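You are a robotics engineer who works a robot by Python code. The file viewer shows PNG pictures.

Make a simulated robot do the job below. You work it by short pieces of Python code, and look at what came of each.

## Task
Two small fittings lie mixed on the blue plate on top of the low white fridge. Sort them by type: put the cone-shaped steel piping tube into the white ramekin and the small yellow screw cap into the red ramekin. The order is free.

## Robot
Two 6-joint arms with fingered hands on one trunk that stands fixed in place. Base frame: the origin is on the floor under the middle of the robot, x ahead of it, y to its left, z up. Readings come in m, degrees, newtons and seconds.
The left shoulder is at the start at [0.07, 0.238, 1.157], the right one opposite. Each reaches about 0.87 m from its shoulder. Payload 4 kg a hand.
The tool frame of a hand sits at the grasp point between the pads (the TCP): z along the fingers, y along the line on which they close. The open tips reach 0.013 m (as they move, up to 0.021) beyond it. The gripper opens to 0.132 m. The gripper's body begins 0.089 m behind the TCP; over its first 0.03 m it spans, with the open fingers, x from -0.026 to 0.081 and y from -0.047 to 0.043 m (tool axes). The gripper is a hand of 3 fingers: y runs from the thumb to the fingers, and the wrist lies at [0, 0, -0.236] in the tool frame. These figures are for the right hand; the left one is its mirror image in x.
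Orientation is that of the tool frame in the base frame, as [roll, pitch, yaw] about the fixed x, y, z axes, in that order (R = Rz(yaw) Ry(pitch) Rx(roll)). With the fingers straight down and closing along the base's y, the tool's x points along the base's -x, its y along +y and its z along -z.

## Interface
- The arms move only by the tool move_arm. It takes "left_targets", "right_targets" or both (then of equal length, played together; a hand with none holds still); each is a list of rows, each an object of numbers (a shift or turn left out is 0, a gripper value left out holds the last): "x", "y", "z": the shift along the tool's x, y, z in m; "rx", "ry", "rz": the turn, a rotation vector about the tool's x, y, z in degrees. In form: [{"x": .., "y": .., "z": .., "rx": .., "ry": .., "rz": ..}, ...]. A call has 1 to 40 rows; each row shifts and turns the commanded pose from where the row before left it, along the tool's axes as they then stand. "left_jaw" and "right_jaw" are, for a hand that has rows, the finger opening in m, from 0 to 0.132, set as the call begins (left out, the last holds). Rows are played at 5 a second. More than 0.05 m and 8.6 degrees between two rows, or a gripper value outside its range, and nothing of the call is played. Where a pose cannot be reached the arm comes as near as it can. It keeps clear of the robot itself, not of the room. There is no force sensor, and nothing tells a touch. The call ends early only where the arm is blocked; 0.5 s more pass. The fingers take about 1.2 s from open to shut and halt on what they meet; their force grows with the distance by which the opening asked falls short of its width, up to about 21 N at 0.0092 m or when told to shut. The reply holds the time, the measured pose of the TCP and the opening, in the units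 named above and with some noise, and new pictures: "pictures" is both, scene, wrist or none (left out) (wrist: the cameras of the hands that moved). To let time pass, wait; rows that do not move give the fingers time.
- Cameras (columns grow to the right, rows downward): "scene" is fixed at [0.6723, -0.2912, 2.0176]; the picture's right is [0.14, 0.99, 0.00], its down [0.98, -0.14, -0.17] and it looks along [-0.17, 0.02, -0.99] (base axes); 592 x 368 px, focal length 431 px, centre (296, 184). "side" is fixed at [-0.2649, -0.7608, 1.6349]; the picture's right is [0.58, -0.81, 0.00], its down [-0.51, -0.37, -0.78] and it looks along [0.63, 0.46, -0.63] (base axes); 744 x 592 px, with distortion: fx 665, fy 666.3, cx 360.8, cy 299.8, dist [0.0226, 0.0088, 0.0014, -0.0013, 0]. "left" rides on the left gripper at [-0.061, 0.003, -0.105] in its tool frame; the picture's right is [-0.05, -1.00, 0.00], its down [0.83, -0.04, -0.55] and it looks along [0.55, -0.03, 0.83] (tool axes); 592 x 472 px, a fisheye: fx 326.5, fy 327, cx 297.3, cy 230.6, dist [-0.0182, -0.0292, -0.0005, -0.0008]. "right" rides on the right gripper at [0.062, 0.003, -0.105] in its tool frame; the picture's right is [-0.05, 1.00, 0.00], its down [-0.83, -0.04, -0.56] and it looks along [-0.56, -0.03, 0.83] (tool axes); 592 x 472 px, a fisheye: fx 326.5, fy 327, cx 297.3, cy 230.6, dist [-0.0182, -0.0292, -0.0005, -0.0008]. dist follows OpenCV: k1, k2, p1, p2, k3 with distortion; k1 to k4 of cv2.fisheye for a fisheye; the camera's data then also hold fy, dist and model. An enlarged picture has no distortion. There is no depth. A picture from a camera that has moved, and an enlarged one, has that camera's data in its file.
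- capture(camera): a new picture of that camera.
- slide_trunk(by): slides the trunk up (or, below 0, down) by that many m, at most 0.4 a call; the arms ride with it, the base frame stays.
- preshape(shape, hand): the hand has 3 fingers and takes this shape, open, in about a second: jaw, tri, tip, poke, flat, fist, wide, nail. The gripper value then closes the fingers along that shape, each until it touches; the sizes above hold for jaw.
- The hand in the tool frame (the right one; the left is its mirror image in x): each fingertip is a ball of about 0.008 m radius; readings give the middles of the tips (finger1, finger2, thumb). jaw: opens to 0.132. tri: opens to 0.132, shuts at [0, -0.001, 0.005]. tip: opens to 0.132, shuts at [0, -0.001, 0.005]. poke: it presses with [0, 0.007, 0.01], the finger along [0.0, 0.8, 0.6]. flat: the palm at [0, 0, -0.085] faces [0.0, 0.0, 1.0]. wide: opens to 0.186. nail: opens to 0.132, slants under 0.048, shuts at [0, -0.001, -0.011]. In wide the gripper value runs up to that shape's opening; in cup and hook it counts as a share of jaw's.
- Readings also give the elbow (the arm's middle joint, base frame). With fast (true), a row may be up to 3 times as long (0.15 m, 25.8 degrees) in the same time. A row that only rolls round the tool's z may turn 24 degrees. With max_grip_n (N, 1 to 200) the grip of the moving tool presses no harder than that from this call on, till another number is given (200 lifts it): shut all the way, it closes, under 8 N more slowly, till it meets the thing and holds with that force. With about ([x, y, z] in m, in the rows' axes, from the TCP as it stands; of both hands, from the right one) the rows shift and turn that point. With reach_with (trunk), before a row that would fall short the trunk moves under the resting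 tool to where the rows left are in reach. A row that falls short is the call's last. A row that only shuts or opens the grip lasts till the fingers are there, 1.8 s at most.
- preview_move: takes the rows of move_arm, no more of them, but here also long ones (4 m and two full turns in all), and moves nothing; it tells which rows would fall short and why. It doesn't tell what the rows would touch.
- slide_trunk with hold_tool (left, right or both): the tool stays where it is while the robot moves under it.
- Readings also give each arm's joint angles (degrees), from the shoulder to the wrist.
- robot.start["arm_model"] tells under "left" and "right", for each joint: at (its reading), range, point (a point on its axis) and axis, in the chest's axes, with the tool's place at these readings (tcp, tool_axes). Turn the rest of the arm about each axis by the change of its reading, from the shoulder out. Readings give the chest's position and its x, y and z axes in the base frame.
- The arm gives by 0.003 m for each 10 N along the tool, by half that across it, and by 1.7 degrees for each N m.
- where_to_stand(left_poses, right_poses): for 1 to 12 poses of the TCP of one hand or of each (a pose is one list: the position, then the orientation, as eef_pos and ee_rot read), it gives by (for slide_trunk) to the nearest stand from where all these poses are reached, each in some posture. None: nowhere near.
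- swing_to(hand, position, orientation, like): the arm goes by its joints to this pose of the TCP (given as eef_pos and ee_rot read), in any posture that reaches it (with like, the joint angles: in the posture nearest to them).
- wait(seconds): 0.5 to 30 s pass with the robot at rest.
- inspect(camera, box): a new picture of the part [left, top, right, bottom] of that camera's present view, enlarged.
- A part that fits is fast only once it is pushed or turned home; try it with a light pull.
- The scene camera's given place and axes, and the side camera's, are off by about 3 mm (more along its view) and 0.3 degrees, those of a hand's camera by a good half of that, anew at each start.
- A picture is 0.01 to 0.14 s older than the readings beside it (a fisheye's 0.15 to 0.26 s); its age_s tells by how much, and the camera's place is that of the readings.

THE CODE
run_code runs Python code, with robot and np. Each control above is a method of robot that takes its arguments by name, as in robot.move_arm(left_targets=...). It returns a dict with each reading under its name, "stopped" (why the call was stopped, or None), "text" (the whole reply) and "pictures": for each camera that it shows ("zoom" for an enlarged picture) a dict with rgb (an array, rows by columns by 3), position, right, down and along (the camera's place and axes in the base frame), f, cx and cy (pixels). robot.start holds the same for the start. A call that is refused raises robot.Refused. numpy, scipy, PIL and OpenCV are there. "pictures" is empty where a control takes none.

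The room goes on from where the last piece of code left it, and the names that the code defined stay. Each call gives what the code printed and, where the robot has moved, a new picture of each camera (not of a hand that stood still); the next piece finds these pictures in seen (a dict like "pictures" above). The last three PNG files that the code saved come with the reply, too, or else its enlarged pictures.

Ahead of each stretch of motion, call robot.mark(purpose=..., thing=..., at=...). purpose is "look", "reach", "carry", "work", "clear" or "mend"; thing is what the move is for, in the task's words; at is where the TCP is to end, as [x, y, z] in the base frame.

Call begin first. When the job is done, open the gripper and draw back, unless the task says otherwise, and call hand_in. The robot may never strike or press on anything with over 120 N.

Request:
begin()

```text
The code runs in /workdir/runs/start0.
time_s: 0.0
left_eef_pos: [0.314, 0.3264, 1.0442]
left_ee_rot: [-180.0, -0.1, -180.0]
left_finger_gap: 0.1319
left_shape: jaw
left_fingertips: [[-0.0123, 0.0737, 0.0043], [0.0127, 0.0745, 0.0049], [0.0002, -0.075, 0.0037]]
left_joint angles: [13.8, 124.9, 0.0, 137.5, -55.4, 75.6, -51.3]
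left_elbow: [0.055, 0.4993, 1.3424]
right_eef_pos: [0.2493, -0.3728, 1.1628]
right_ee_rot: [180.0, -0.1, -179.9]
right_finger_gap: 0.1322
right_shape: jaw
right_fingertips: [[0.0126, 0.074, 0.0054], [-0.0117, 0.0738, 0.0048], [0.0005, -0.0745, 0.0046]]
right_joint angles: [42.5, 113.8, 0.0, 128.5, -46.0, 110.1, 127.3]
right_elbow: [0.0056, -0.5315, 1.2713]
trunk travel left (down, up): [-0.602, 0.338]
chest position: [0.0012, -0.0001, 1.1562]
chest axes: [[1.0, 0.0004, -0.0009], [-0.0004, 1.0, 0.0001], [0.0009, -0.0001, 1.0]]
at 0 s; pictures: scene, right, left, side
```

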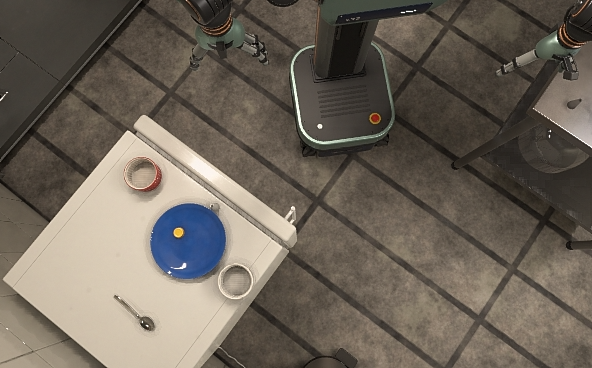

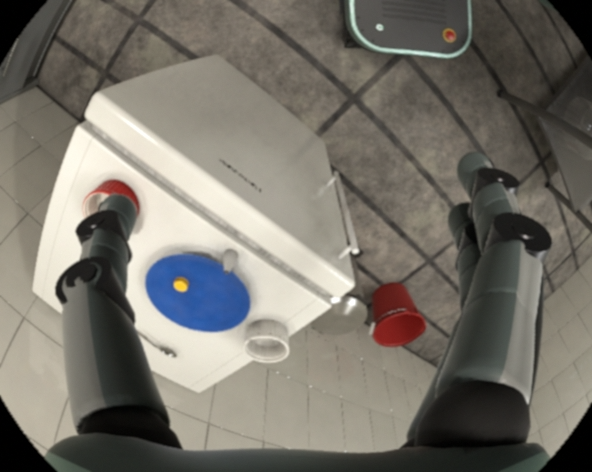

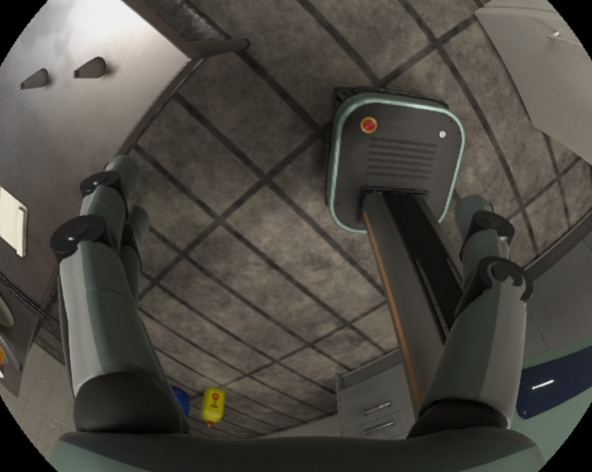

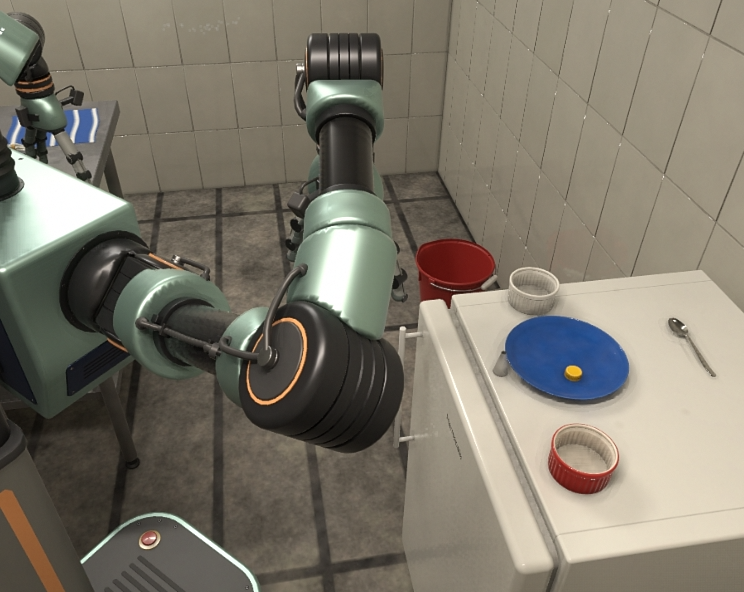

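```python
from PIL import Image
print(robot.start.keys())
print(robot.start["arm_model"])
def sv(r,name):
    p=r["pictures"]; k=list(p.keys())[0]
    Image.fromarray(p[k]["rgb"]).save(name); 
    print(name,{kk:v for kk,v in p[k].items() if kk!='rgb'}, p[k]["rgb"].shape)
    return p[k]
z1=sv(robot.inspect(camera="scene",box=[110,140,270,310]),"a.png")
z2=sv(robot.inspect(camera="side",box=[470,250,650,500]),"b.png")
z3=sv(robot.inspect(camera="right",box=[130,220,300,370]),"c.png")
```

```text
dict_keys(['stopped', 'text', 'time_s', 'left_eef_pos', 'left_ee_rot', 'left_finger_gap', 'left_shape', 'left_fingertips', 'left_joint angles', 'left_elbow', 'right_eef_pos', 'right_ee_rot', 'right_finger_gap', 'right_shape', 'right_fingertips', 'right_joint angles', 'right_elbow', 'trunk travel left (down, up)', 'chest position', 'chest axes', 'pictures', 'arm_model'])
{'left': {'at': [13.76, 124.89, 0.0, 137.54, -55.35, 75.56, -51.35], 'range': [[-66.0, 170.0], [-23.0, 147.0], [0.0, 0.0], [2.0, 144.0], [-164.0, 164.0], [-115.0, 115.0], [-172.0, 172.0]], 'point': [[0.0689, 0.168, 0.0005], [0.0689, 0.2378, 0.0005], [0.0558, 0.3167, 0.0539], [0.0542, 0.5008, 0.1856], [0.1493, 0.4563, 0.177], [0.3115, 0.3264, 0.1237], [0.3115, 0.3264, 0.0687]], 'axis': [[0.0, -1.0, 0.0001], [0.9711, 0.0, 0.2387], [0.0, 0.0, 0.0], [0.1958, 0.5718, -0.7967], [-0.7562, 0.6052, 0.2486], [0.6249, 0.7807, 0.0003], [-0.0008, 0.0002, 1.0]], 'slides': [False, False, False, False, False, False, False], 'tcp': [0.3117, 0.3264, -0.1127], 'tool_axes': [[-1.0, 0.0004, -0.0008], [0.0004, 1.0, -0.0002], [0.0008, -0.0002, -1.0]]}, 'right': {'at': [42.49, 113.75, 0.0, 128.46, -45.96, 110.14, 127.29], 'range': [[-66.0, 170.0], [-23.0, 147.0], [0.0, 0.0], [2.0, 144.0], [-164.0, 164.0], [-115.0, 115.0], [-172.0, 172.0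]], 'point': [[0.0689, -0.1677, 0.0005], [0.0689, -0.2375, 0.0005], [0.0427, -0.3255, 0.0291], [0.0037, -0.5309, 0.1159], [0.0864, -0.4948, 0.1703], [0.2464, -0.3727, 0.2442], [0.2465, -0.3727, 0.1892]], 'axis': [[0.0, -1.0, 0.0001], [-0.7368, -0.0001, -0.6762], [0.0, 0.0, 0.0], [-0.6189, 0.4029, 0.6743], [0.7463, 0.5693, 0.3448], [-0.6063, 0.7952, -0.0007], [0.0009, -0.0002, -1.0]], 'slides': [False, False, False, False, False, False, False], 'tcp': [0.2466, -0.3728, 0.0079], 'tool_axes': [[-1.0, -0.0005, -0.0009], [-0.0005, 1.0, -0.0002], [0.0009, -0.0002, -1.0]]}}
a.png {'position': array([ 0.6723, -0.2912,  2.0176]), 'right': array([0.1384, 0.9904, 0.    ]), 'down': array([ 0.9761, -0.1365, -0.169 ]), 'along': array([-0.1674,  0.0234, -0.9856]), 'f': 933.1, 'cx': 525.5, 'cy': 95.2, 'age_s': 0.099} (368, 592, 3)
b.png {'position': array([-0.2649, -0.7608,  1.6349]), 'right': array([ 0.585 , -0.8111,  0.    ]), 'down': array([-0.5097, -0.3676, -0.7779]), 'along': array([ 0.6309,  0.455 , -0.6284]), 'f': 1577.4, 'cx': -99.4, 'cy': 117.8, 'age_s': 0.083} (590, 744, 3)
c.png {'position': array([ 0.188 , -0.3707,  1.2682]), 'right': array([ 5.090e-02,  9.987e-01, -2.000e-04]), 'down': array([ 0.8314, -0.0423,  0.5541]), 'along': array([ 0.5533, -0.0283, -0.8325]), 'f': 945.8, 'cx': 583.4, 'cy': 69.9, 'age_s': 0.24} (592, 592, 3)
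at 0 s; pictures: a.png, b.png, c.png
```

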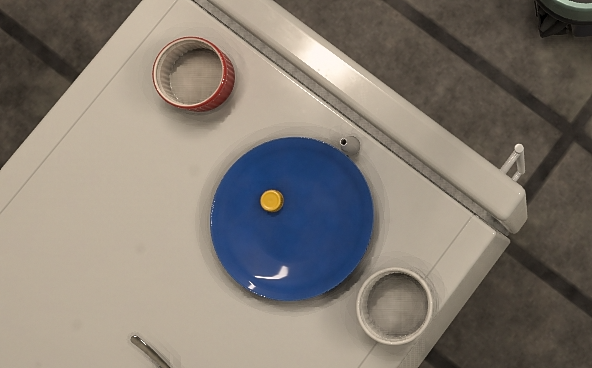

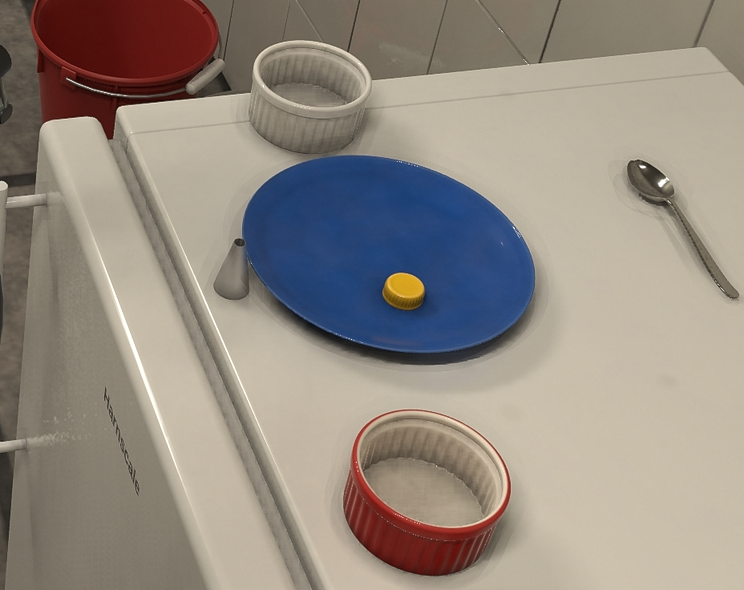

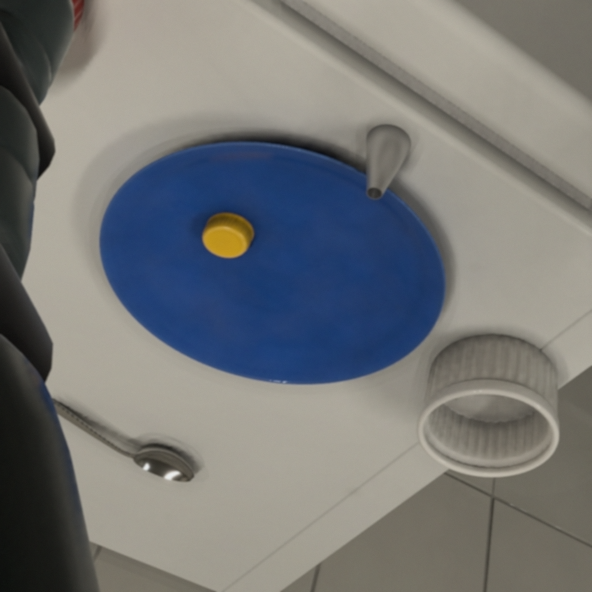

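```python
zs=sv(robot.inspect(camera="scene",box=[160,190,240,250]),"a.png")
zd=sv(robot.inspect(camera="side",box=[480,330,600,410]),"b.png")
zr=sv(robot.inspect(camera="right",box=[165,235,255,305]),"c.png")
```

```text
a.png {'position': array([ 0.6723, -0.2912,  2.0176]), 'right': array([0.1384, 0.9904, 0.    ]), 'down': array([ 0.9761, -0.1365, -0.169 ]), 'along': array([-0.1674,  0.0234, -0.9856]), 'f': 2643.8, 'cx': 884.8, 'cy': -36.8, 'age_s': 0.099} (368, 592, 3)
b.png {'position': array([-0.2649, -0.7608,  1.6349]), 'right': array([ 0.585 , -0.8111,  0.    ]), 'down': array([-0.5097, -0.3676, -0.7779]), 'along': array([ 0.6309,  0.455 , -0.6284]), 'f': 4133.0, 'cx': -740.0, 'cy': -139.3, 'age_s': 0.083} (590, 744, 3)
c.png {'position': array([ 0.188 , -0.3707,  1.2682]), 'right': array([ 5.090e-02,  9.987e-01, -2.000e-04]), 'down': array([ 0.8314, -0.0423,  0.5541]), 'along': array([ 0.5533, -0.0283, -0.8325]), 'f': 1914.8, 'cx': 841.6, 'cy': 46.4, 'age_s': 0.24} (592, 592, 3)
at 0 s; pictures: a.png, b.png, c.png
```

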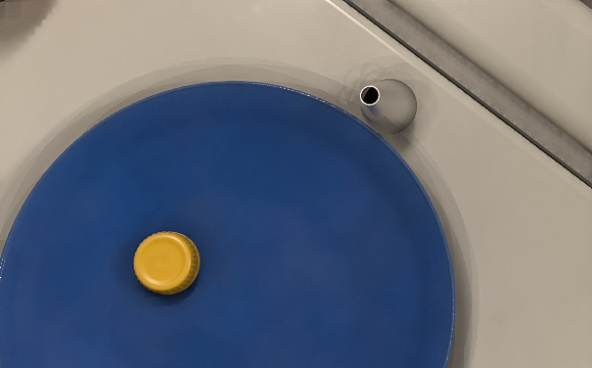

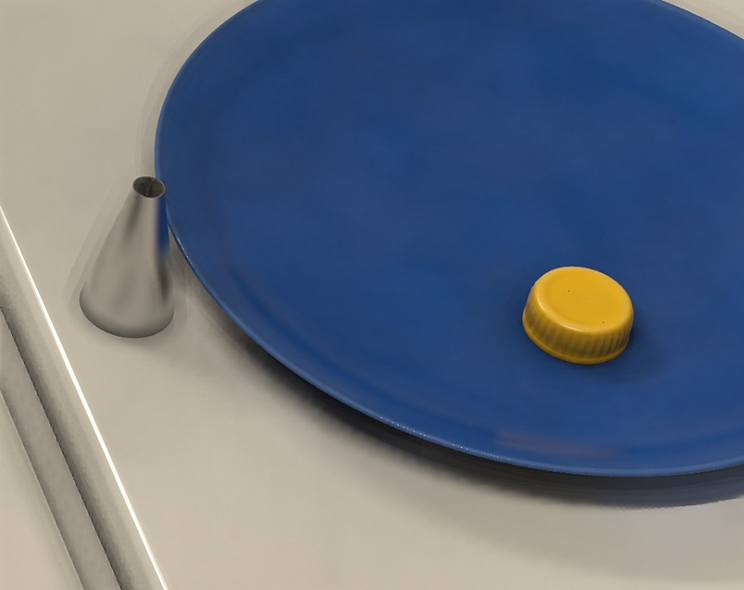

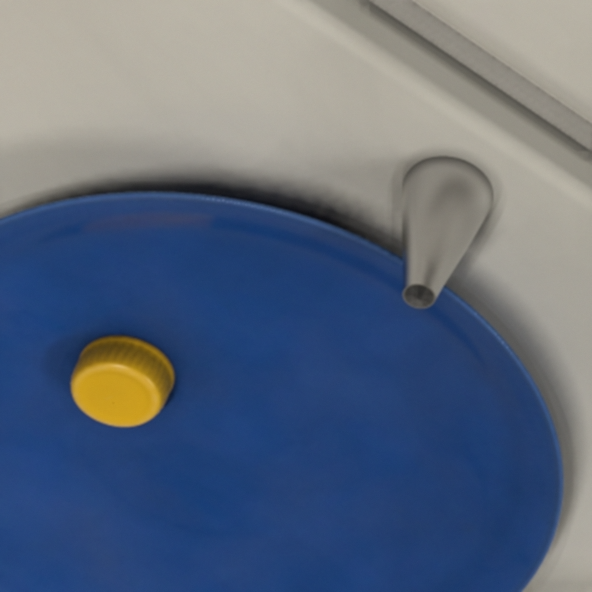

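```python
sv(robot.inspect(camera="left",box=[0,20,140,130]),"d.png")
sv(robot.inspect(camera="scene",box=[510,60,592,160]),"e.png");
```

```text
d.png {'position': array([0.3748, 0.3297, 1.1489]), 'right': array([ 5.270e-02, -9.986e-01, -1.000e-04]), 'down': array([-0.8304, -0.0439,  0.5554]), 'along': array([-0.5546, -0.0291, -0.8316]), 'f': 329.9, 'cx': 707.4, 'cy': 707.4, 'age_s': 0.192} (592, 592, 3)
e.png {'position': array([ 0.6723, -0.2912,  2.0176]), 'right': array([0.1384, 0.9904, 0.    ]), 'down': array([ 0.9761, -0.1365, -0.169 ]), 'along': array([-0.1674,  0.0234, -0.9856]), 'f': 1586.3, 'cx': -497.3, 'cy': 456.3, 'age_s': 0.099} (368, 592, 3)
at 0 s; pictures: d.png, e.png
```

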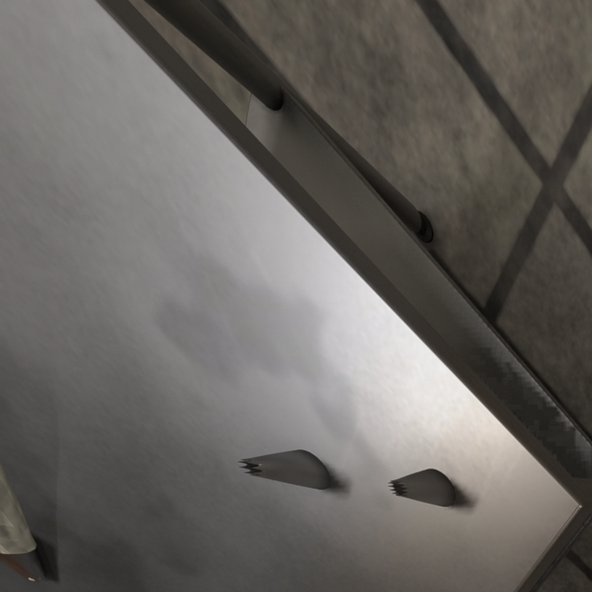

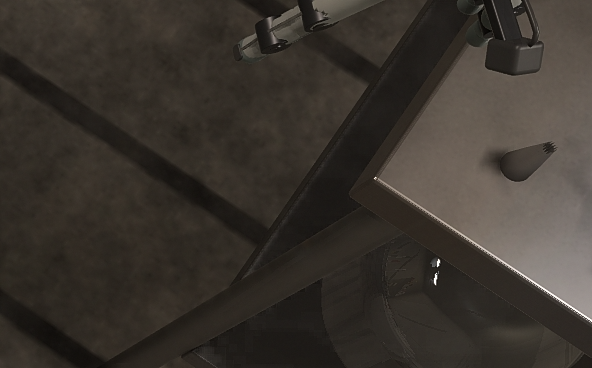

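```python
def ray(p,u,v):
    d=np.array(p['along'])+np.array(p['right'])*(u-p['cx'])/p['f']+np.array(p['down'])*(v-p['cy'])/p['f']
    return np.array(p['position']),d/np.linalg.norm(d)
def tri(obs):
    A=np.zeros((3,3));b=np.zeros(3);rs=[ray(*o) for o in obs]
    for o,d in rs:
        M=np.eye(3)-np.outer(d,d);A+=M;b+=M@o
    x=np.linalg.solve(A,b)
    return x,[round(float(np.linalg.norm(np.cross(x-o,d))),4) for o,d in rs]
def onz(p,u,v,z):
    o,d=ray(p,u,v);return o+d*(z-o[2])/d[2]
def proj(p,X):
    d=np.array(X)-p['position'];z=d@p['along']
    return np.array([p['cx']+p['f']*(d@p['right'])/z,p['cy']+p['f']*(d@p['down'])/z])
np.set_printoptions(precision=4,suppress=True)
print('tip',tri([(zs,370,95.5),(zd,149,187),(zr,419,296)]))
print('cap top',tri([(zs,163,262),(zd,581,297),(zr,117,394)]))
print('cone base',tri([(zs,388,106),(zd,127,305),(zr,447,195)]))
print('white rim',tri([(z1,394.5,306),(z2,312.5,77),(z3,489,430)]))
print('red rim',tri([(z1,189,72),(z2,432,469)]))
print('plate rim',tri([(z1,292,218.5),(z2,389,254),(z3,272,262)]))
```

```text
tip (array([ 0.5067, -0.4921,  0.8942]), [0.002, 0.0023, 0.0035])
cap top (array([ 0.562 , -0.5931,  0.8679]), [0.0023, 0.0024, 0.0036])
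cone base (array([ 0.5064, -0.4922,  0.8519]), [0.0019, 0.0026, 0.0036])
white rim (array([ 0.7084, -0.454 ,  0.8933]), [0.0021, 0.0019, 0.0035])
red rim (array([ 0.3956, -0.6689,  0.8942]), [0.0005, 0.0005])
plate rim (array([ 0.5866, -0.5718,  0.8632]), [0.0034, 0.0019, 0.005])
at 0 s; pictures: none, as the robot has not moved
```

```python
w1=sv(robot.inspect(camera="scene",box=[205,255,267,307]),"a.png")
w2=sv(robot.inspect(camera="side",box=[490,255,580,325]),"b.png")
w3=sv(robot.inspect(camera="right",box=[235,310,300,370]),"c.png")
```

```text
a.png {'position': array([ 0.6723, -0.2912,  2.0176]), 'right': array([0.1384, 0.9904, 0.    ]), 'down': array([ 0.9761, -0.1365, -0.169 ]), 'along': array([-0.1674,  0.0234, -0.9856]), 'f': 3050.6, 'cx': 720.6, 'cy': -502.5, 'age_s': 0.099} (368, 592, 3)
b.png {'position': array([-0.2649, -0.7608,  1.6349]), 'right': array([ 0.585 , -0.8111,  0.    ]), 'down': array([-0.5097, -0.3676, -0.7779]), 'along': array([ 0.6309,  0.455 , -0.6284]), 'f': 5511.9, 'cx': -1070.5, 'cy': 376.6, 'age_s': 0.083} (590, 744, 3)
c.png {'position': array([ 0.188 , -0.3707,  1.2682]), 'right': array([ 0.0509,  0.9987, -0.0002]), 'down': array([ 0.8314, -0.0423,  0.5541]), 'along': array([ 0.5533, -0.0283, -0.8325]), 'f': 2208.4, 'cx': 514.8, 'cy': -489.6, 'age_s': 0.24} (592, 592, 3)
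at 0 s; pictures: a.png, b.png, c.png
```

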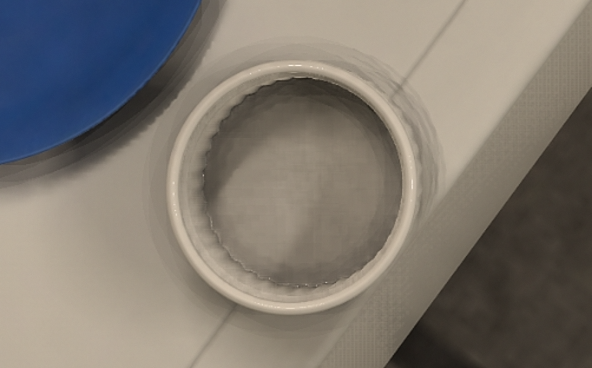

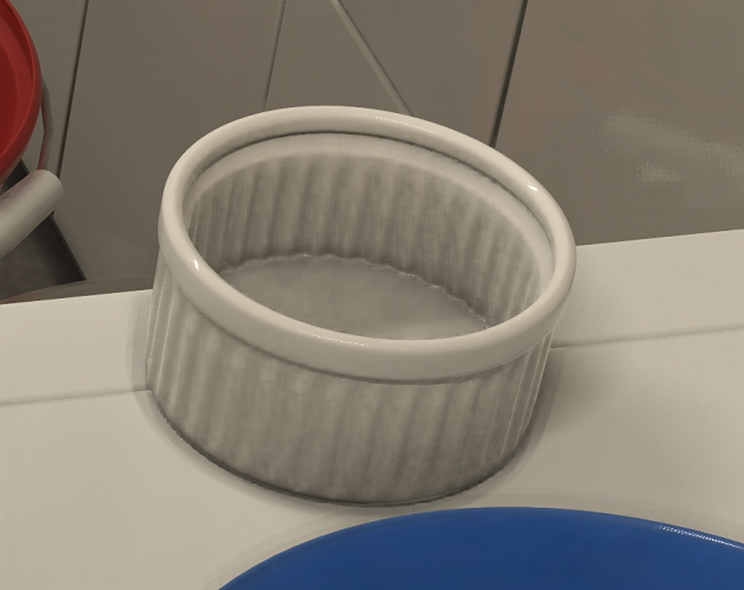

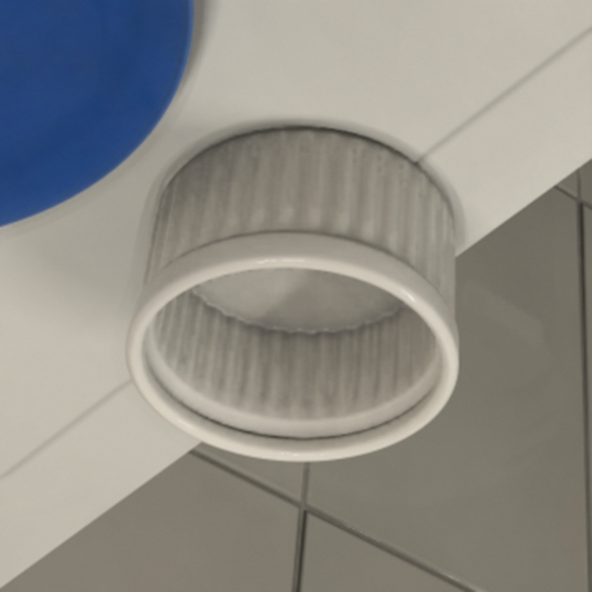

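```python
r1=sv(robot.inspect(camera="scene",box=[112,149,174,201]),"d.png")
r2=sv(robot.inspect(camera="side",box=[535,415,635,500]),"e.png")
p2=sv(robot.inspect(camera="side",box=[485,300,640,415]),"f.png")
```

```text
d.png {'position': array([ 0.6723, -0.2912,  2.0176]), 'right': array([0.1384, 0.9904, 0.    ]), 'down': array([ 0.9761, -0.1365, -0.169 ]), 'along': array([-0.1674,  0.0234, -0.9856]), 'f': 3050.6, 'cx': 1378.8, 'cy': 247.7, 'age_s': 0.099} (368, 592, 3)
e.png {'position': array([-0.2649, -0.7608,  1.6349]), 'right': array([ 0.585 , -0.8111,  0.    ]), 'down': array([-0.5097, -0.3676, -0.7779]), 'along': array([ 0.6309,  0.455 , -0.6284]), 'f': 4641.0, 'cx': -1187.3, 'cy': -798.1, 'age_s': 0.083} (590, 744, 3)
f.png {'position': array([-0.2649, -0.7608,  1.6349]), 'right': array([ 0.585 , -0.8111,  0.    ]), 'down': array([-0.5097, -0.3676, -0.7779]), 'along': array([ 0.6309,  0.455 , -0.6284]), 'f': 3205.0, 'cx': -598.2, 'cy': 18.4, 'age_s': 0.083} (590, 744, 3)
at 0 s; pictures: d.png, e.png, f.png
```

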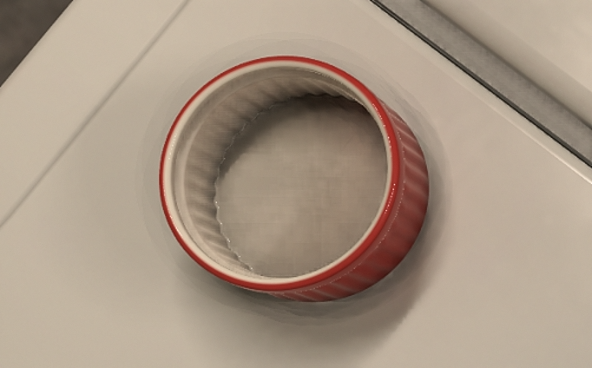

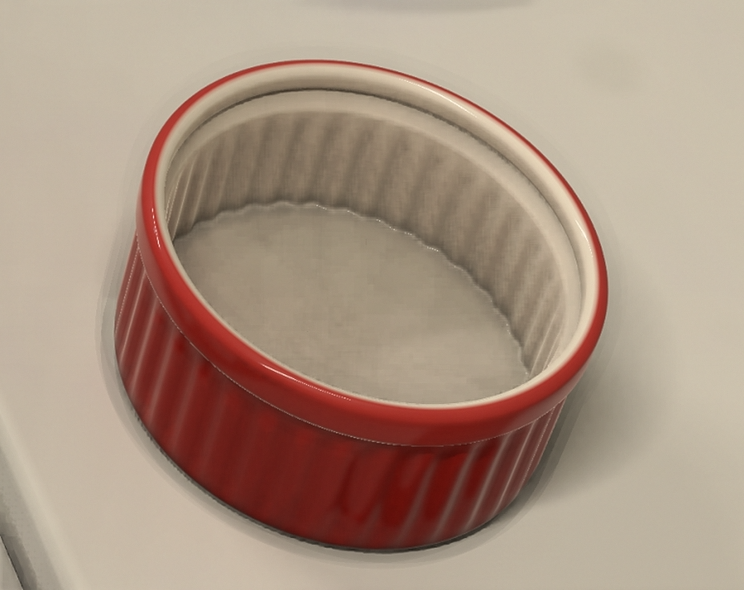

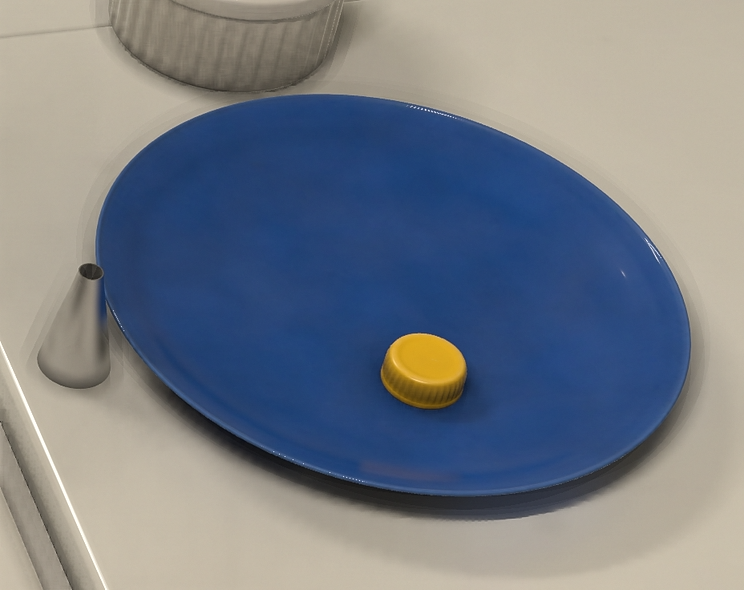

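```python
from scipy.optimize import least_squares
from scipy.spatial.transform import Rotation as Ro, Slerp
import cv2
def fitcirc(sets,x0,fix=None):
    def res(x):
        out=[]
        for p,pts in sets:
            for u,v in pts:
                X=onz(p,u,v,x[2]); out.append(np.hypot(X[0]-x[0],X[1]-x[1])-x[3])
        if fix:
            for i,val in fix.items(): out.append((x[i]-val)*100)
        return np.array(out)
    s=least_squares(res,x0); return s.x, np.abs(s.fun).max()
def blue_edge(p):
    im=p['rgb'].astype(int); m=((im[...,2]-im[...,0])>30).astype(np.uint8)
    cs,_=cv2.findContours(m,cv2.RETR_EXTERNAL,cv2.CHAIN_APPROX_NONE); c=max(cs,key=len)
    h=cv2.convexHull(c)[:,0,:]+0.5
    return h
for p in (z1,p2,z3):
    e=blue_edge(p)
    for z in (0.862,0.870):
        print(z,fitcirc([(p,e)],[0.587,-0.572,z,0.1],{2:z}))
print('plate',fitcirc([(p,blue_edge(p)) for p in (z1,p2)],[0.587,-0.572,0.865,0.1]))
print('plate',fitcirc([(p,blue_edge(p)) for p in (z1,p2,z3)],[0.587,-0.572,0.865,0.1]))
print('white inner rim',fitcirc([(w1,[(292,73),(179,187),(292,302),(404,187)]),(w2,[(182,205),(330,131),(553,258),(400,340)]),(w3,[(144,350),(295,268),(444,362),(295,438)])],[0.708,-0.454,0.893,0.04]))
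print('white floor',fitcirc([(w1,[(203,180),(222,243),(300,286),(370,262),(225,122),(300,79)]),(w2,[(225,270),(305,255),(400,270),(485,320)]),(w3,[(195,295),(300,333),(395,315)])],[0.708,-0.454,0.857,0.04]))
print('red outer',fitcirc([(r1,[(281,56),(160,178),(275,291),(400,170)]),(r2,[(315,60),(607,290),(141,190)])],[0.396,-0.669,0.893,0.045]))
print('red inner',fitcirc([(r1,[(281,68),(172,178),(275,279),(387,170)]),(r2,[(165,195),(584,285),(440,404),(315,89)])],[0.396,-0.669,0.893,0.045]))
print('red floor',fitcirc([(r1,[(216,190),(230,250),(250,122),(320,96)]),(r2,[(178,237),(300,203),(420,235),(500,305),(528,375)])],[0.396,-0.669,0.857,0.04]))
print('red base',fitcirc([(r2,[(116,340),(200,475),(370,548),(500,510)])],[0.396,-0.669,0.852,0.04],{0:0.3956,1:-0.6689}))

def RR(az,t):
    a=np.radians(az);t=np.radians(t)
    z=np.array([np.sin(t)*np.cos(a),np.sin(t)*np.sin(a),-np.cos(t)]);y=np.array([-np.sin(a),np.cos(a),0]);x=np.cross(y,z)
    return np.column_stack([x,y,z])
def rows_from(p,R,poses):
    rows=[]
    for q,Q in poses:
        d=R.T@(np.array(q)-p); rv=Ro.from_matrix(R.T@Q).as_rotvec(degrees=True)
        rows.append(dict(x=float(d[0]),y=float(d[1]),z=float(d[2]),rx=float(rv[0]),ry=float(rv[1]),rz=float(rv[2])))
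        p=np.array(q);R=Q
    return rows
cur_p=np.array(robot.start['right_eef_pos']);cur_R=Ro.from_euler('xyz',robot.start['right_ee_rot'],degrees=True).as_matrix()
for t in (10,15,20,25):
    poses=[([0.49,-0.475,0.96],RR(-45,t)),([0.506,-0.492,0.88],RR(-45,t)),([0.506,-0.492,0.95],RR(-45,t)),([0.708,-0.454,0.95],RR(-19,t)),([0.708,-0.454,0.885],RR(-19,t)),([0.70,-0.454,0.95],RR(-19,t)),([0.562,-0.593,0.93],RR(-36,0)),([0.562,-0.593,0.875],RR(-36,0)),([0.396,-0.669,0.95],RR(-50,0)),([0.396,-0.669,0.875],RR(-50,0))]
    print(t,robot.preview_move(right_targets=rows_from(cur_p,cur_R,poses))['text'])
```

```text
0.862 (array([ 0.5878, -0.5691,  0.862 ,  0.0997]), np.float64(0.0005113253756996866))
0.87 (array([ 0.5884, -0.5671,  0.87  ,  0.099 ]), np.float64(0.0005077855724039682))
0.862 (array([ 0.5936, -0.5649,  0.862 ,  0.1005]), np.float64(0.0036329631148225017))
0.87 (array([ 0.5847, -0.5669,  0.87  ,  0.0995]), np.float64(0.0035953597844473884))
0.862 (array([ 0.5969, -0.5774,  0.862 ,  0.1018]), np.float64(0.0005215370348715942))
0.87 (array([ 0.5889, -0.5733,  0.87  ,  0.0998]), np.float64(0.0005112654844231929))
plate (array([ 0.5878, -0.5668,  0.8675,  0.0995]), np.float64(0.00441857644627168))
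plate (array([ 0.5861, -0.569 ,  0.8712,  0.0992]), np.float64(0.006874134457895434))
white inner rim (array([ 0.7085, -0.4541,  0.8945,  0.0396]), np.float64(0.004558504503583506))
white floor (array([ 0.7094, -0.4539,  0.8591,  0.0372]), np.float64(0.005544824051328209))
red outer (array([ 0.3958, -0.6683,  0.894 ,  0.0449]), np.float64(0.000807081281234294))
red inner (array([ 0.3955, -0.6689,  0.8925,  0.0401]), np.float64(0.0011603636977305723))
red floor (array([ 0.3963, -0.6684,  0.8554,  0.0388]), np.float64(0.0010081098368879618))
red base (array([ 0.3956, -0.6689,  0.852 ,  0.0431]), np.float64(0.0010101944928474077))
10 right hand would fall short: row 4, 5, 6, 7, 10 (row 4: joint 2 at its end (1 is at the shoulder); short by 0.132 m and 17.0 degrees; another posture of the arm reaches the last pose; with reach_with the robot looks for a place from which the rows are in reach)
right fingertips at the last pose, as now bent (base frame): [[0.444, -0.613, 0.872], [0.459, -0.631, 0.872], [0.337, -0.718, 0.873]]
15 right hand would fall short: row 1, 4, 5, 6, 7, 10 (row 1: joint 5 at its end (1 is at the shoulder); short by 0.26 m and 37.0 degrees; another posture of the arm reaches the last pose; with reach_with the robot looks for a place from which the rows are in reach)
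right fingertips at the last pose, as now bent (base frame): [[0.444, -0.613, 0.872], [0.459, -0.631, 0.872], [0.337, -0.717, 0.872]]
20 right hand would fall short: row 1, 4, 5, 6, 7, 10 (row 1: joint 5 at its end (1 is at the shoulder); short by 0.272 m and 40.0 degrees; another posture of the arm reaches the last pose; with reach_with the robot looks for a place from which the rows are in reach)
right fingertips at the last pose, as now bent (base frame): [[0.444, -0.613, 0.872], [0.459, -0.631, 0.872], [0.337, -0.718, 0.873]]
25 right hand would fall short: row 1, 2, 4, 5, 6, 10 (row 1: joint 5 at its end (1 is at the shoulder); short by 0.284 m and 44.0 degrees; another posture of the arm reaches the last pose; with reach_with the robot looks for a place from which the rows are in reach)
right fingertips at the last pose, as now bent (base frame): [[0.444, -0.613, 0.872], [0.459, -0.631, 0.872], [0.337, -0.717, 0.872]]
at 0 s; pictures: scene, side
```

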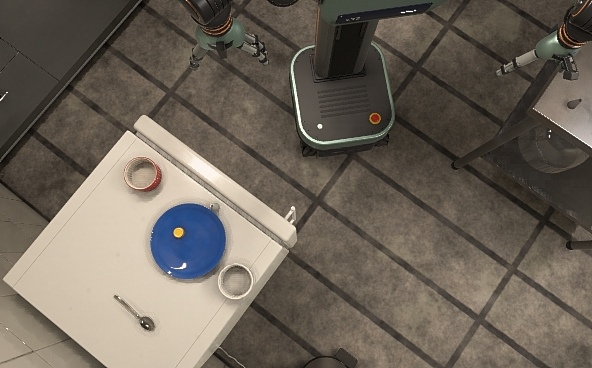

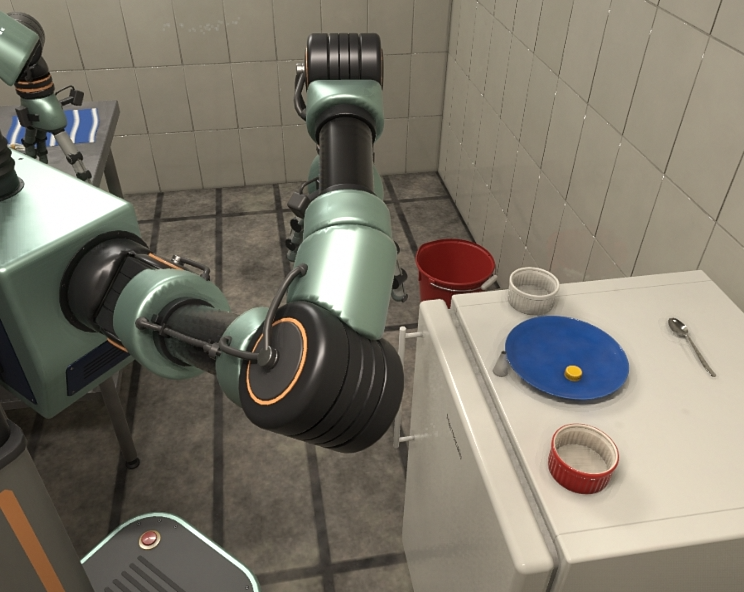

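```python
AM=robot.start['arm_model']['right']
q0=np.array(AM['at']);rng=np.array(AM['range']);pts=np.array(AM['point']);axs=np.array(AM['axis'])
chest0=np.array(robot.start['chest position'])
act=[0,1,3,4,5,6]
def fk(q,dz=0,full=False):
    R=np.eye(3);t=np.zeros(3);J=[]
    for i in range(7):
        J.append(R@pts[i]+t+chest0+[0,0,dz])
        if i==2: continue
        a=axs[i]/np.linalg.norm(axs[i]);Ri=Ro.from_rotvec(a*np.radians(q[i]-q0[i])).as_matrix()
        t=t+R@(pts[i]-Ri@pts[i]);R=R@Ri
    p=R@np.array(AM['tcp'])+t+chest0+[0,0,dz];T=R@np.array(AM['tool_axes']).T
    return (p,T,np.array(J)) if full else (p,T)
def ik(p,R,qs,dz=0,lim=True):
    def res(x):
        q=np.zeros(7);q[act]=x;pp,T=fk(q,dz)
        return np.r_[(pp-p)*1000,Ro.from_matrix(R.T@T).as_rotvec()*200]
    x0=np.array(qs)[act]
    if lim:
        s=least_squares(res,np.clip(x0,rng[act,0]+.01,rng[act,1]-.01),bounds=(rng[act,0],rng[act,1]))
    else: s=least_squares(res,x0)
    q=np.zeros(7);q[act]=s.x
    return q,np.linalg.norm(s.fun)
print(fk(q0))
def interp(p0,R0,p1,R1,n):
    sl=Slerp([0,1],Ro.from_matrix([R0,R1]))
    return [(np.array(p0)+(np.array(p1)-p0)*s,sl(s).as_matrix()) for s in np.arange(1,n+1)/n]
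def chain(poses,dz=0,q=q0,p=cur_p,R=cur_R,lim=False):
    p=np.array(p)+[0,0,dz]
    for P,Q in poses:
        for a,b in interp(p,R,P,Q,5): q,e=ik(a,b,q,dz,lim)
        print(np.round(P,3),np.round(q,0),round(e,1),'elbow',np.round(fk(q,dz,True)[2][3],2));p=np.array(P);R=Q
for dz in (0,0.1):
  for t in (20,):
    print(dz,t)
    chain([([0.49,-0.475,0.96],RR(-45,t)),([0.506,-0.492,0.88],RR(-45,t)),([0.506,-0.492,0.95],RR(-45,t)),([0.708,-0.454,0.95],RR(-19,t)),([0.708,-0.454,0.885],RR(-19,t)),([0.70,-0.454,0.95],RR(-19,t)),([0.562,-0.593,0.93],RR(-36,0)),([0.562,-0.593,0.875],RR(-36,0)),([0.396,-0.669,0.95],RR(-50,0)),([0.396,-0.669,0.875],RR(-50,0))],dz)
```

```text
(array([ 0.2478, -0.3729,  1.1641]), array([[-1.    , -0.0005,  0.0009],
       [-0.0005,  1.    , -0.0002],
       [-0.0009, -0.0002, -1.    ]]))
0 20
[ 0.49  -0.475  0.96 ] [-19. 129.   0. 112. -83.  52. 168.] 0.0 elbow [ 0.16 -0.49  1.34]
[ 0.506 -0.492  0.88 ] [-35. 131.   0. 106. -88.  39. 173.] 0.0 elbow [ 0.22 -0.48  1.31]
[ 0.506 -0.492  0.95 ] [-24. 130.   0. 107. -81.  48. 165.] 0.0 elbow [ 0.18 -0.48  1.33]
[ 0.708 -0.454  0.95 ] [-60. 159.   0.  54. -14.  45.  97.] 0.0 elbow [ 0.34 -0.35  1.28]
[ 0.708 -0.454  0.885] [-67. 159.   0.  53. -12.  39.  96.] 0.0 elbow [ 0.36 -0.35  1.25]
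[ 0.7   -0.454  0.95 ] [-58. 158.   0.  58. -16.  43.  98.] 0.0 elbow [ 0.34 -0.36  1.29]
[ 0.562 -0.593  0.93 ] [-60. 140.   0.  47. -20.  69.  98.] 0.0 elbow [ 0.3  -0.44  1.26]
[ 0.562 -0.593  0.875] [-67. 141.   0.  46. -16.  63.  97.] 0.0 elbow [ 0.31 -0.44  1.23]
[ 0.396 -0.669  0.95 ] [  1.  93.   0.  75. -88.  92. 125.] 0.0 elbow [ 0.1  -0.56  1.17]
[ 0.396 -0.669  0.875] [-16.  96.   0.  74. -80.  76. 124.] 0.0 elbow [ 0.11 -0.56  1.18]
0.1 20
[ 0.49  -0.475  0.96 ] [  13.   49.    0.  110. -143.  106.  146.] 0.0 elbow [ 0.15 -0.48  1.06]
[ 0.506 -0.492  0.88 ] [  10.   42.    0.  100. -152.   95.  139.] 0.0 elbow [ 0.14 -0.45  1.03]
[ 0.506 -0.492  0.95 ] [  15.   47.    0.  105. -146.  103.  141.] 0.0 elbow [ 0.16 -0.47  1.05]
[ 0.708 -0.454  0.95 ] [  54.   21.    0.   52. -170.   87.   95.] 0.0 elbow [ 0.33 -0.35  1.11]
[ 0.708 -0.454  0.885] [  52.   20.    0.   44. -170.   78.   95.] 0.0 elbow [ 0.33 -0.35  1.09]
[ 0.7   -0.454  0.95 ] [  52.   21.    0.   55. -169.   89.   96.] 0.0 elbow [ 0.32 -0.35  1.1 ]
[ 0.562 -0.593  0.93 ] [  53.   38.    0.   43. -158.  102.   98.] 0.0 elbow [ 0.29 -0.44  1.13]
[ 0.562 -0.593  0.875] [  52.   37.    0.   35. -158.   93.   97.] 0.0 elbow [ 0.29 -0.43  1.12]
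[ 0.396 -0.669  0.95 ] [   1.   80.    0.   74. -100.   88.  124.] 0.0 elbow [ 0.1  -0.55  1.2 ]
[ 0.396 -0.669  0.875] [   5.   68.    0.   68. -112.   87.  120.] 0.0 elbow [ 0.11 -0.54  1.14]
at 0 s; pictures: none, as the robot has not moved
```

```python
qd=np.array([13,49,0,110,-143,106,146.])
for dz in (0.08,0.11,0.14):
  for t in (15,22):
    print(dz,t)
    P=[([0.49,-0.475,0.96],RR(-45,t)),([0.506,-0.492,0.88],RR(-45,t)),([0.708,-0.454,0.945],RR(-19,t)),([0.708,-0.454,0.885],RR(-19,t)),([0.562,-0.593,0.93],RR(-36,0)),([0.562,-0.593,0.875],RR(-36,0)),([0.396,-0.669,0.935],RR(-50,0)),([0.396,-0.669,0.875],RR(-50,0)),([0.396,-0.669,0.97],RR(-50,0))]
    q,e=ik(np.array(P[0][0]),P[0][1],qd,dz,False)
    chain(P,dz,q,np.array(P[0][0])-[0,0,dz],P[0][1])
```

```text
0.08 15
[ 0.49  -0.475  0.96 ] [  19.   49.    0.  107. -139.  111.  144.] 0.0 elbow [ 0.17 -0.48  1.05]
[ 0.506 -0.492  0.88 ] [  15.   43.    0.   98. -147.  100.  137.] 0.0 elbow [ 0.16 -0.46  1.02]
[ 0.708 -0.454  0.945] [  62.   20.    0.   42. -171.   90.   94.] 0.0 elbow [ 0.35 -0.35  1.12]
[ 0.708 -0.454  0.885] [  60.   19.    0.   35. -171.   81.   93.] 0.0 elbow [ 0.35 -0.34  1.11]
[ 0.562 -0.593  0.93 ] [  54.   39.    0.   45. -158.  104.   99.] 0.0 elbow [ 0.29 -0.44  1.12]
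[ 0.562 -0.593  0.875] [  52.   37.    0.   39. -158.   96.   98.] 0.0 elbow [ 0.29 -0.43  1.1 ]
[ 0.396 -0.669  0.935] [  1.  80.   0.  74. -99.  89. 124.] 0.0 elbow [ 0.1  -0.55  1.18]
[ 0.396 -0.669  0.875] [   4.   71.    0.   70. -109.   87.  121.] 0.0 elbow [ 0.11 -0.54  1.14]
[ 0.396 -0.669  0.97 ] [ -1.  87.   0.  75. -93.  88. 125.] 0.0 elbow [ 0.1  -0.56  1.22]
0.08 22
[ 0.49  -0.475  0.96 ] [  14.   51.    0.  113. -143.  107.  147.] 0.0 elbow [ 0.15 -0.49  1.05]
[ 0.506 -0.492  0.88 ] [  10.   44.    0.  103. -152.   96.  141.] 0.0 elbow [ 0.14 -0.46  1.01]
[ 0.708 -0.454  0.945] [  53.   21.    0.   56. -169.   89.   96.] 0.0 elbow [ 0.33 -0.35  1.08]
[ 0.708 -0.454  0.885] [  50.   20.    0.   51. -169.   80.   96.] 0.0 elbow [ 0.32 -0.35  1.07]
[ 0.562 -0.593  0.93 ] [  54.   39.    0.   45. -158.  104.   99.] 0.0 elbow [ 0.29 -0.44  1.12]
[ 0.562 -0.593  0.875] [  52.   37.    0.   39. -158.   96.   98.] 0.0 elbow [ 0.29 -0.43  1.1 ]
[ 0.396 -0.669  0.935] [  1.  80.   0.  74. -99.  89. 124.] 0.0 elbow [ 0.1  -0.55  1.18]
[ 0.396 -0.669  0.875] [   4.   71.    0.   70. -109.   87.  121.] 0.0 elbow [ 0.11 -0.54  1.14]
[ 0.396 -0.669  0.97 ] [ -1.  87.   0.  75. -93.  88. 125.] 0.0 elbow [ 0.1  -0.56  1.22]
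0.11 15
[ 0.49  -0.475  0.96 ] [  16.   48.    0.  106. -141.  107.  143.] 0.0 elbow [ 0.16 -0.47  1.07]
[ 0.506 -0.492  0.88 ] [  13.   41.    0.   95. -149.   97.  136.] 0.0 elbow [ 0.15 -0.45  1.04]
[ 0.708 -0.454  0.945] [  60.   20.    0.   39. -171.   86.   94.] 0.0 elbow [ 0.35 -0.35  1.14]
[ 0.708 -0.454  0.885] [  60.   19.    0.   28. -172.   75.   93.] 0.0 elbow [ 0.35 -0.34  1.14]
[ 0.562 -0.593  0.93 ] [  53.   38.    0.   42. -158.  100.   98.] 0.0 elbow [ 0.29 -0.44  1.14]
[ 0.562 -0.593  0.875] [  52.   36.    0.   33. -159.   91.   96.] 0.0 elbow [ 0.29 -0.43  1.13]
[ 0.396 -0.669  0.935] [   3.   76.    0.   72. -104.   88.  123.] 0.0 elbow [ 0.1  -0.55  1.19]
[ 0.396 -0.669  0.875] [   5.   67.    0.   67. -114.   86.  119.] 0.0 elbow [ 0.11 -0.53  1.14]
[ 0.396 -0.669  0.97 ] [  1.  81.   0.  74. -99.  89. 124.] 0.0 elbow [ 0.1  -0.55  1.22]
0.11 22
[ 0.49  -0.475  0.96 ] [  11.   49.    0.  112. -146.  103.  146.] 0.0 elbow [ 0.14 -0.48  1.06]
[ 0.506 -0.492  0.88 ] [   8.   41.    0.  101. -155.   92.  140.] 0.0 elbow [ 0.13 -0.45  1.03]
[ 0.708 -0.454  0.945] [  51.   21.    0.   54. -169.   85.   96.] 0.0 elbow [ 0.32 -0.35  1.1 ]
[ 0.708 -0.454  0.885] [  49.   20.    0.   47. -169.   76.   96.] 0.0 elbow [ 0.32 -0.35  1.09]
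[ 0.562 -0.593  0.93 ] [  53.   38.    0.   42. -158.  100.   98.] 0.0 elbow [ 0.29 -0.44  1.14]
[ 0.562 -0.593  0.875] [  52.   36.    0.   33. -159.   91.   96.] 0.0 elbow [ 0.29 -0.43  1.13]
[ 0.396 -0.669  0.935] [   3.   76.    0.   72. -104.   88.  123.] 0.0 elbow [ 0.1  -0.55  1.19]
[ 0.396 -0.669  0.875] [   5.   67.    0.   67. -114.   86.  119.] 0.0 elbow [ 0.11 -0.53  1.14]
[ 0.396 -0.669  0.97 ] [  1.  81.   0.  74. -99.  89. 124.] 0.0 elbow [ 0.1  -0.55  1.22]
0.14 15
[ 0.49  -0.475  0.96 ] [  13.   46.    0.  104. -144.  104.  142.] 0.0 elbow [ 0.15 -0.47  1.08]
[ 0.506 -0.492  0.88 ] [  12.   39.    0.   92. -152.   93.  135.] 0.0 elbow [ 0.15 -0.44  1.06]
[ 0.708 -0.454  0.945] [  60.   19.    0.   35. -171.   81.   93.] 0.0 elbow [ 0.35 -0.34  1.17]
[ 0.708 -0.454  0.885] [  67.   18.    0.   11. -173.   64.   91.] 0.4 elbow [ 0.36 -0.34  1.2 ]
[ 0.562 -0.593  0.93 ] [  52.   37.    0.   38. -158.   96.   97.] 0.0 elbow [ 0.29 -0.43  1.16]
[ 0.562 -0.593  0.875] [  55.   35.    0.   24. -161.   84.   94.] 0.0 elbow [ 0.3  -0.42  1.17]
[ 0.396 -0.669  0.935] [   4.   71.    0.   70. -109.   87.  121.] 0.0 elbow [ 0.11 -0.54  1.2 ]
[ 0.396 -0.669  0.875] [   7.   62.    0.   64. -118.   85.  117.] 0.0 elbow [ 0.12 -0.52  1.15]
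[ 0.396 -0.669  0.97 ] [   2.   76.    0.   73. -104.   88.  123.] 0.0 elbow [ 0.1  -0.55  1.22]
0.14 22
[ 0.49  -0.475  0.96 ] [   8.   46.    0.  110. -149.  100.  145.] 0.0 elbow [ 0.13 -0.47  1.08]
[ 0.506 -0.492  0.88 ] [   7.   38.    0.   98. -157.   88.  138.] 0.0 elbow [ 0.13 -0.44  1.05]
[ 0.708 -0.454  0.945] [  50.   20.    0.   51. -169.   80.   96.] 0.0 elbow [ 0.32 -0.35  1.13]
[ 0.708 -0.454  0.885] [  49.   19.    0.   41. -170.   70.   95.] 0.0 elbow [ 0.32 -0.34  1.12]
[ 0.562 -0.593  0.93 ] [  52.   37.    0.   38. -158.   96.   97.] 0.0 elbow [ 0.29 -0.43  1.16]
[ 0.562 -0.593  0.875] [  55.   35.    0.   24. -161.   84.   94.] 0.0 elbow [ 0.3  -0.42  1.17]
[ 0.396 -0.669  0.935] [   4.   71.    0.   70. -109.   87.  121.] 0.0 elbow [ 0.11 -0.54  1.2 ]
[ 0.396 -0.669  0.875] [   7.   62.    0.   64. -118.   85.  117.] 0.0 elbow [ 0.12 -0.52  1.15]
[ 0.396 -0.669  0.97 ] [   2.   76.    0.   73. -104.   88.  123.] 0.0 elbow [ 0.1  -0.55  1.22]
at 0 s; pictures: none, as the robot has not moved
```

```python
qw=np.array([51,21,0,54,-169,85,96.])
for dz in (0.09,):
  for t in (15,20,25):
    for az in (-10,0,10,20,30):
        o=[]
        for z in (0.945,0.883):
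            q,e=ik(np.array([0.708,-0.454,z]),RR(az,t),qw,dz,False);o.append((np.round(q),round(e,1)))
        print(dz,t,az,o)
```

```text
0.09 15 -10 [(array([  61.,   21.,    0.,   40., -168.,   88.,   84.]), np.float64(0.0)), (array([  60.,   20.,    0.,   32., -168.,   78.,   83.]), np.float64(0.0))]
0.09 15 0 [(array([  62.,   22.,    0.,   38., -166.,   88.,   73.]), np.float64(0.0)), (array([  61.,   21.,    0.,   29., -166.,   78.,   72.]), np.float64(0.0))]
0.09 15 10 [(array([  64.,   22.,    0.,   35., -163.,   87.,   62.]), np.float64(0.0)), (array([  65.,   21.,    0.,   23., -163.,   76.,   59.]), np.float64(0.0))]
0.09 15 20 [(array([  68.,   23.,    0.,   28., -162.,   86.,   50.]), np.float64(0.0)), (array([  71.,   22.,    0.,   11., -163.,   72.,   46.]), np.float64(1.8))]
0.09 15 30 [(array([  77.,   23.,    0.,   11., -163.,   80.,   36.]), np.float64(0.2)), (array([  71.,   22.,    0.,   11., -161.,   73.,   35.]), np.float64(7.0))]
0.09 20 -10 [(array([  55.,   22.,    0.,   51., -165.,   88.,   86.]), np.float64(0.0)), (array([  52.,   21.,    0.,   45., -165.,   79.,   85.]), np.float64(0.0))]
0.09 20 0 [(array([  55.,   23.,    0.,   49., -161.,   87.,   75.]), np.float64(0.0)), (array([  53.,   22.,    0.,   43., -161.,   78.,   74.]), np.float64(0.0))]
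0.09 20 10 [(array([  57.,   24.,    0.,   46., -158.,   87.,   64.]), np.float64(0.0)), (array([  55.,   23.,    0.,   38., -158.,   78.,   61.]), np.float64(0.0))]
0.09 20 20 [(array([  60.,   25.,    0.,   40., -155.,   87.,   52.]), np.float64(0.0)), (array([  59.,   24.,    0.,   31., -155.,   77.,   49.]), np.float64(0.0))]
0.09 20 30 [(array([  65.,   25.,    0.,   32., -154.,   86.,   39.]), np.float64(0.0)), (array([  70.,   24.,    0.,   11., -155.,   71.,   33.]), np.float64(0.2))]
0.09 25 -10 [(array([  49.,   23.,    0.,   60., -163.,   85.,   88.]), np.float64(0.0)), (array([  46.,   22.,    0.,   54., -163.,   77.,   87.]), np.float64(0.0))]
0.09 25 0 [(array([  50.,   25.,    0.,   57., -158.,   85.,   77.]), np.float64(0.0)), (array([  47.,   24.,    0.,   51., -158.,   76.,   75.]), np.float64(0.0))]
0.09 25 10 [(array([  52.,   26.,    0.,   54., -153.,   85.,   65.]), np.float64(0.0)), (array([  49.,   25.,    0.,   47., -153.,   76.,   63.]), np.float64(0.0))]
0.09 25 20 [(array([  54.,   27.,    0.,   48., -149.,   85.,   53.]), np.float64(0.0)), (array([  52.,   26.,    0.,   41., -149.,   76.,   50.]), np.float64(0.0))]
0.09 25 30 [(array([  59.,   27.,    0.,   40., -147.,   85.,   40.]), np.float64(0.0)), (array([  59.,   26.,    0.,   29., -147.,   76.,   35.]), np.float64(0.0))]
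at 0 s; pictures: none, as the robot has not moved
```

```python
cone=np.array([0.5065,-0.4922,0.852])
Rg=RR(-45,20)
ph=cone+np.array([0,0,0.03])-Rg[:,2]*0.085
qh,e=ik(ph,Rg,qd,0.09);print(ph,qh,e, Ro.from_matrix(Rg).as_euler('xyz',degrees=True))
for s in np.linspace(0,1,11):
    q=q0+(qh-q0)*s;p,T,J=fk(q,0.09,True);print(round(s,1),p,T[:,2],J[3])
```

```text
[ 0.4859 -0.4716  0.9619] [  13.7153   50.401     0.      112.1012 -141.6309  107.0023  146.8849] 4.3489584869855866e-13 [180.  20. 135.]
0.0 [ 0.2478 -0.3729  1.2541] [ 0.0009 -0.0002 -1.    ] [ 0.0049 -0.531   1.3621]
0.1 [ 0.2859 -0.3905  1.2384] [ 0.0603 -0.0195 -0.998 ] [ 0.0319 -0.5435  1.3397]
0.2 [ 0.3229 -0.406   1.2199] [ 0.1159 -0.035  -0.9926] [ 0.0572 -0.5522  1.314 ]
0.3 [ 0.3581 -0.4198  1.1983] [ 0.1656 -0.0492 -0.985 ] [ 0.0802 -0.5571  1.2854]
0.4 [ 0.3904 -0.4319  1.1734] [ 0.208  -0.0644 -0.976 ] [ 0.1004 -0.558   1.2546]
0.5 [ 0.4192 -0.4426  1.1452] [ 0.2415 -0.0825 -0.9669] [ 0.1174 -0.5551  1.2219]
0.6 [ 0.4436 -0.4519  1.1138] [ 0.265  -0.1048 -0.9585] [ 0.1309 -0.5483  1.1881]
0.7 [ 0.4631 -0.4597  1.0792] [ 0.2775 -0.1321 -0.9516] [ 0.1408 -0.5377  1.1539]
0.8 [ 0.4769 -0.4658  1.0419] [ 0.2781 -0.1643 -0.9464] [ 0.1469 -0.5234  1.1199]
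0.9 [ 0.4846 -0.4699  1.0026] [ 0.2663 -0.2012 -0.9427] [ 0.1492 -0.5056  1.0868]
1.0 [ 0.4859 -0.4716  0.9619] [ 0.2418 -0.2418 -0.9397] [ 0.1478 -0.4846  1.0554]
at 0 s; pictures: none, as the robot has not moved
```

```python
robot.mark(purpose="reach",thing="cone-shaped steel piping tube",at=[0.5065,-0.4922,0.88])
r=robot.slide_trunk(by=0.09);print(r['text'])
r=robot.swing_to(hand="right",position=[float(v) for v in ph],orientation=[180.0,20.0,135.0],like=[float(v) for v in qh]);print(r['text'])
```

```text
time_s: 1.7
left_eef_pos: [0.314, 0.3255, 1.133]
left_ee_rot: [-180.0, -0.2, -180.0]
left_finger_gap: 0.1319
left_shape: jaw
left_fingertips: [[-0.0123, 0.0737, 0.0043], [0.0127, 0.0745, 0.0049], [0.0002, -0.075, 0.0037]]
left_joint angles: [13.8, 124.8, 0.0, 137.5, -55.4, 75.7, -51.3]
left_elbow: [0.0555, 0.5017, 1.4284]
right_eef_pos: [0.2491, -0.3728, 1.2527]
right_ee_rot: [180.0, -0.1, -179.9]
right_finger_gap: 0.1322
right_shape: jaw
right_fingertips: [[0.0126, 0.074, 0.0054], [-0.0117, 0.0738, 0.0048], [0.0005, -0.0745, 0.0046]]
right_joint angles: [42.4, 113.7, 0.0, 128.5, -45.9, 110.1, 127.3]
right_elbow: [0.004, -0.5334, 1.3617]
trunk travel left (down, up): [-0.692, 0.248]
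chest position: [0.001, -0.0013, 1.2463]
chest axes: [[1.0, 0.0, -0.0013], [0.0, 1.0, 0.0002], [0.0013, -0.0002, 1.0]]
time_s: 5.6
left_eef_pos: [0.3145, 0.3251, 1.132]
left_ee_rot: [-180.0, -0.1, -180.0]
left_finger_gap: 0.1319
left_shape: jaw
left_fingertips: [[-0.0123, 0.0737, 0.0043], [0.0127, 0.0745, 0.0049], [0.0002, -0.075, 0.0037]]
left_joint angles: [14.0, 124.8, 0.0, 137.6, -55.3, 75.7, -51.2]
left_elbow: [0.0577, 0.5005, 1.4292]
right_eef_pos: [0.4862, -0.4718, 0.9618]
right_ee_rot: [179.9, 19.8, 135.0]
right_finger_gap: 0.1322
right_shape: jaw
right_fingertips: [[0.0126, 0.074, 0.0054], [-0.0117, 0.0738, 0.0048], [0.0005, -0.0745, 0.0046]]
right_joint angles: [13.5, 51.1, 0.0, 112.5, -140.8, 106.8, 147.5]
right_elbow: [0.1481, -0.4891, 1.059]
trunk travel left (down, up): [-0.692, 0.248]
chest position: [0.0013, -0.0012, 1.2467]
chest axes: [[1.0, 0.0, -0.0016], [0.0, 1.0, 0.0002], [0.0016, -0.0002, 1.0]]
at 6 s; pictures: scene, right, left, side
```

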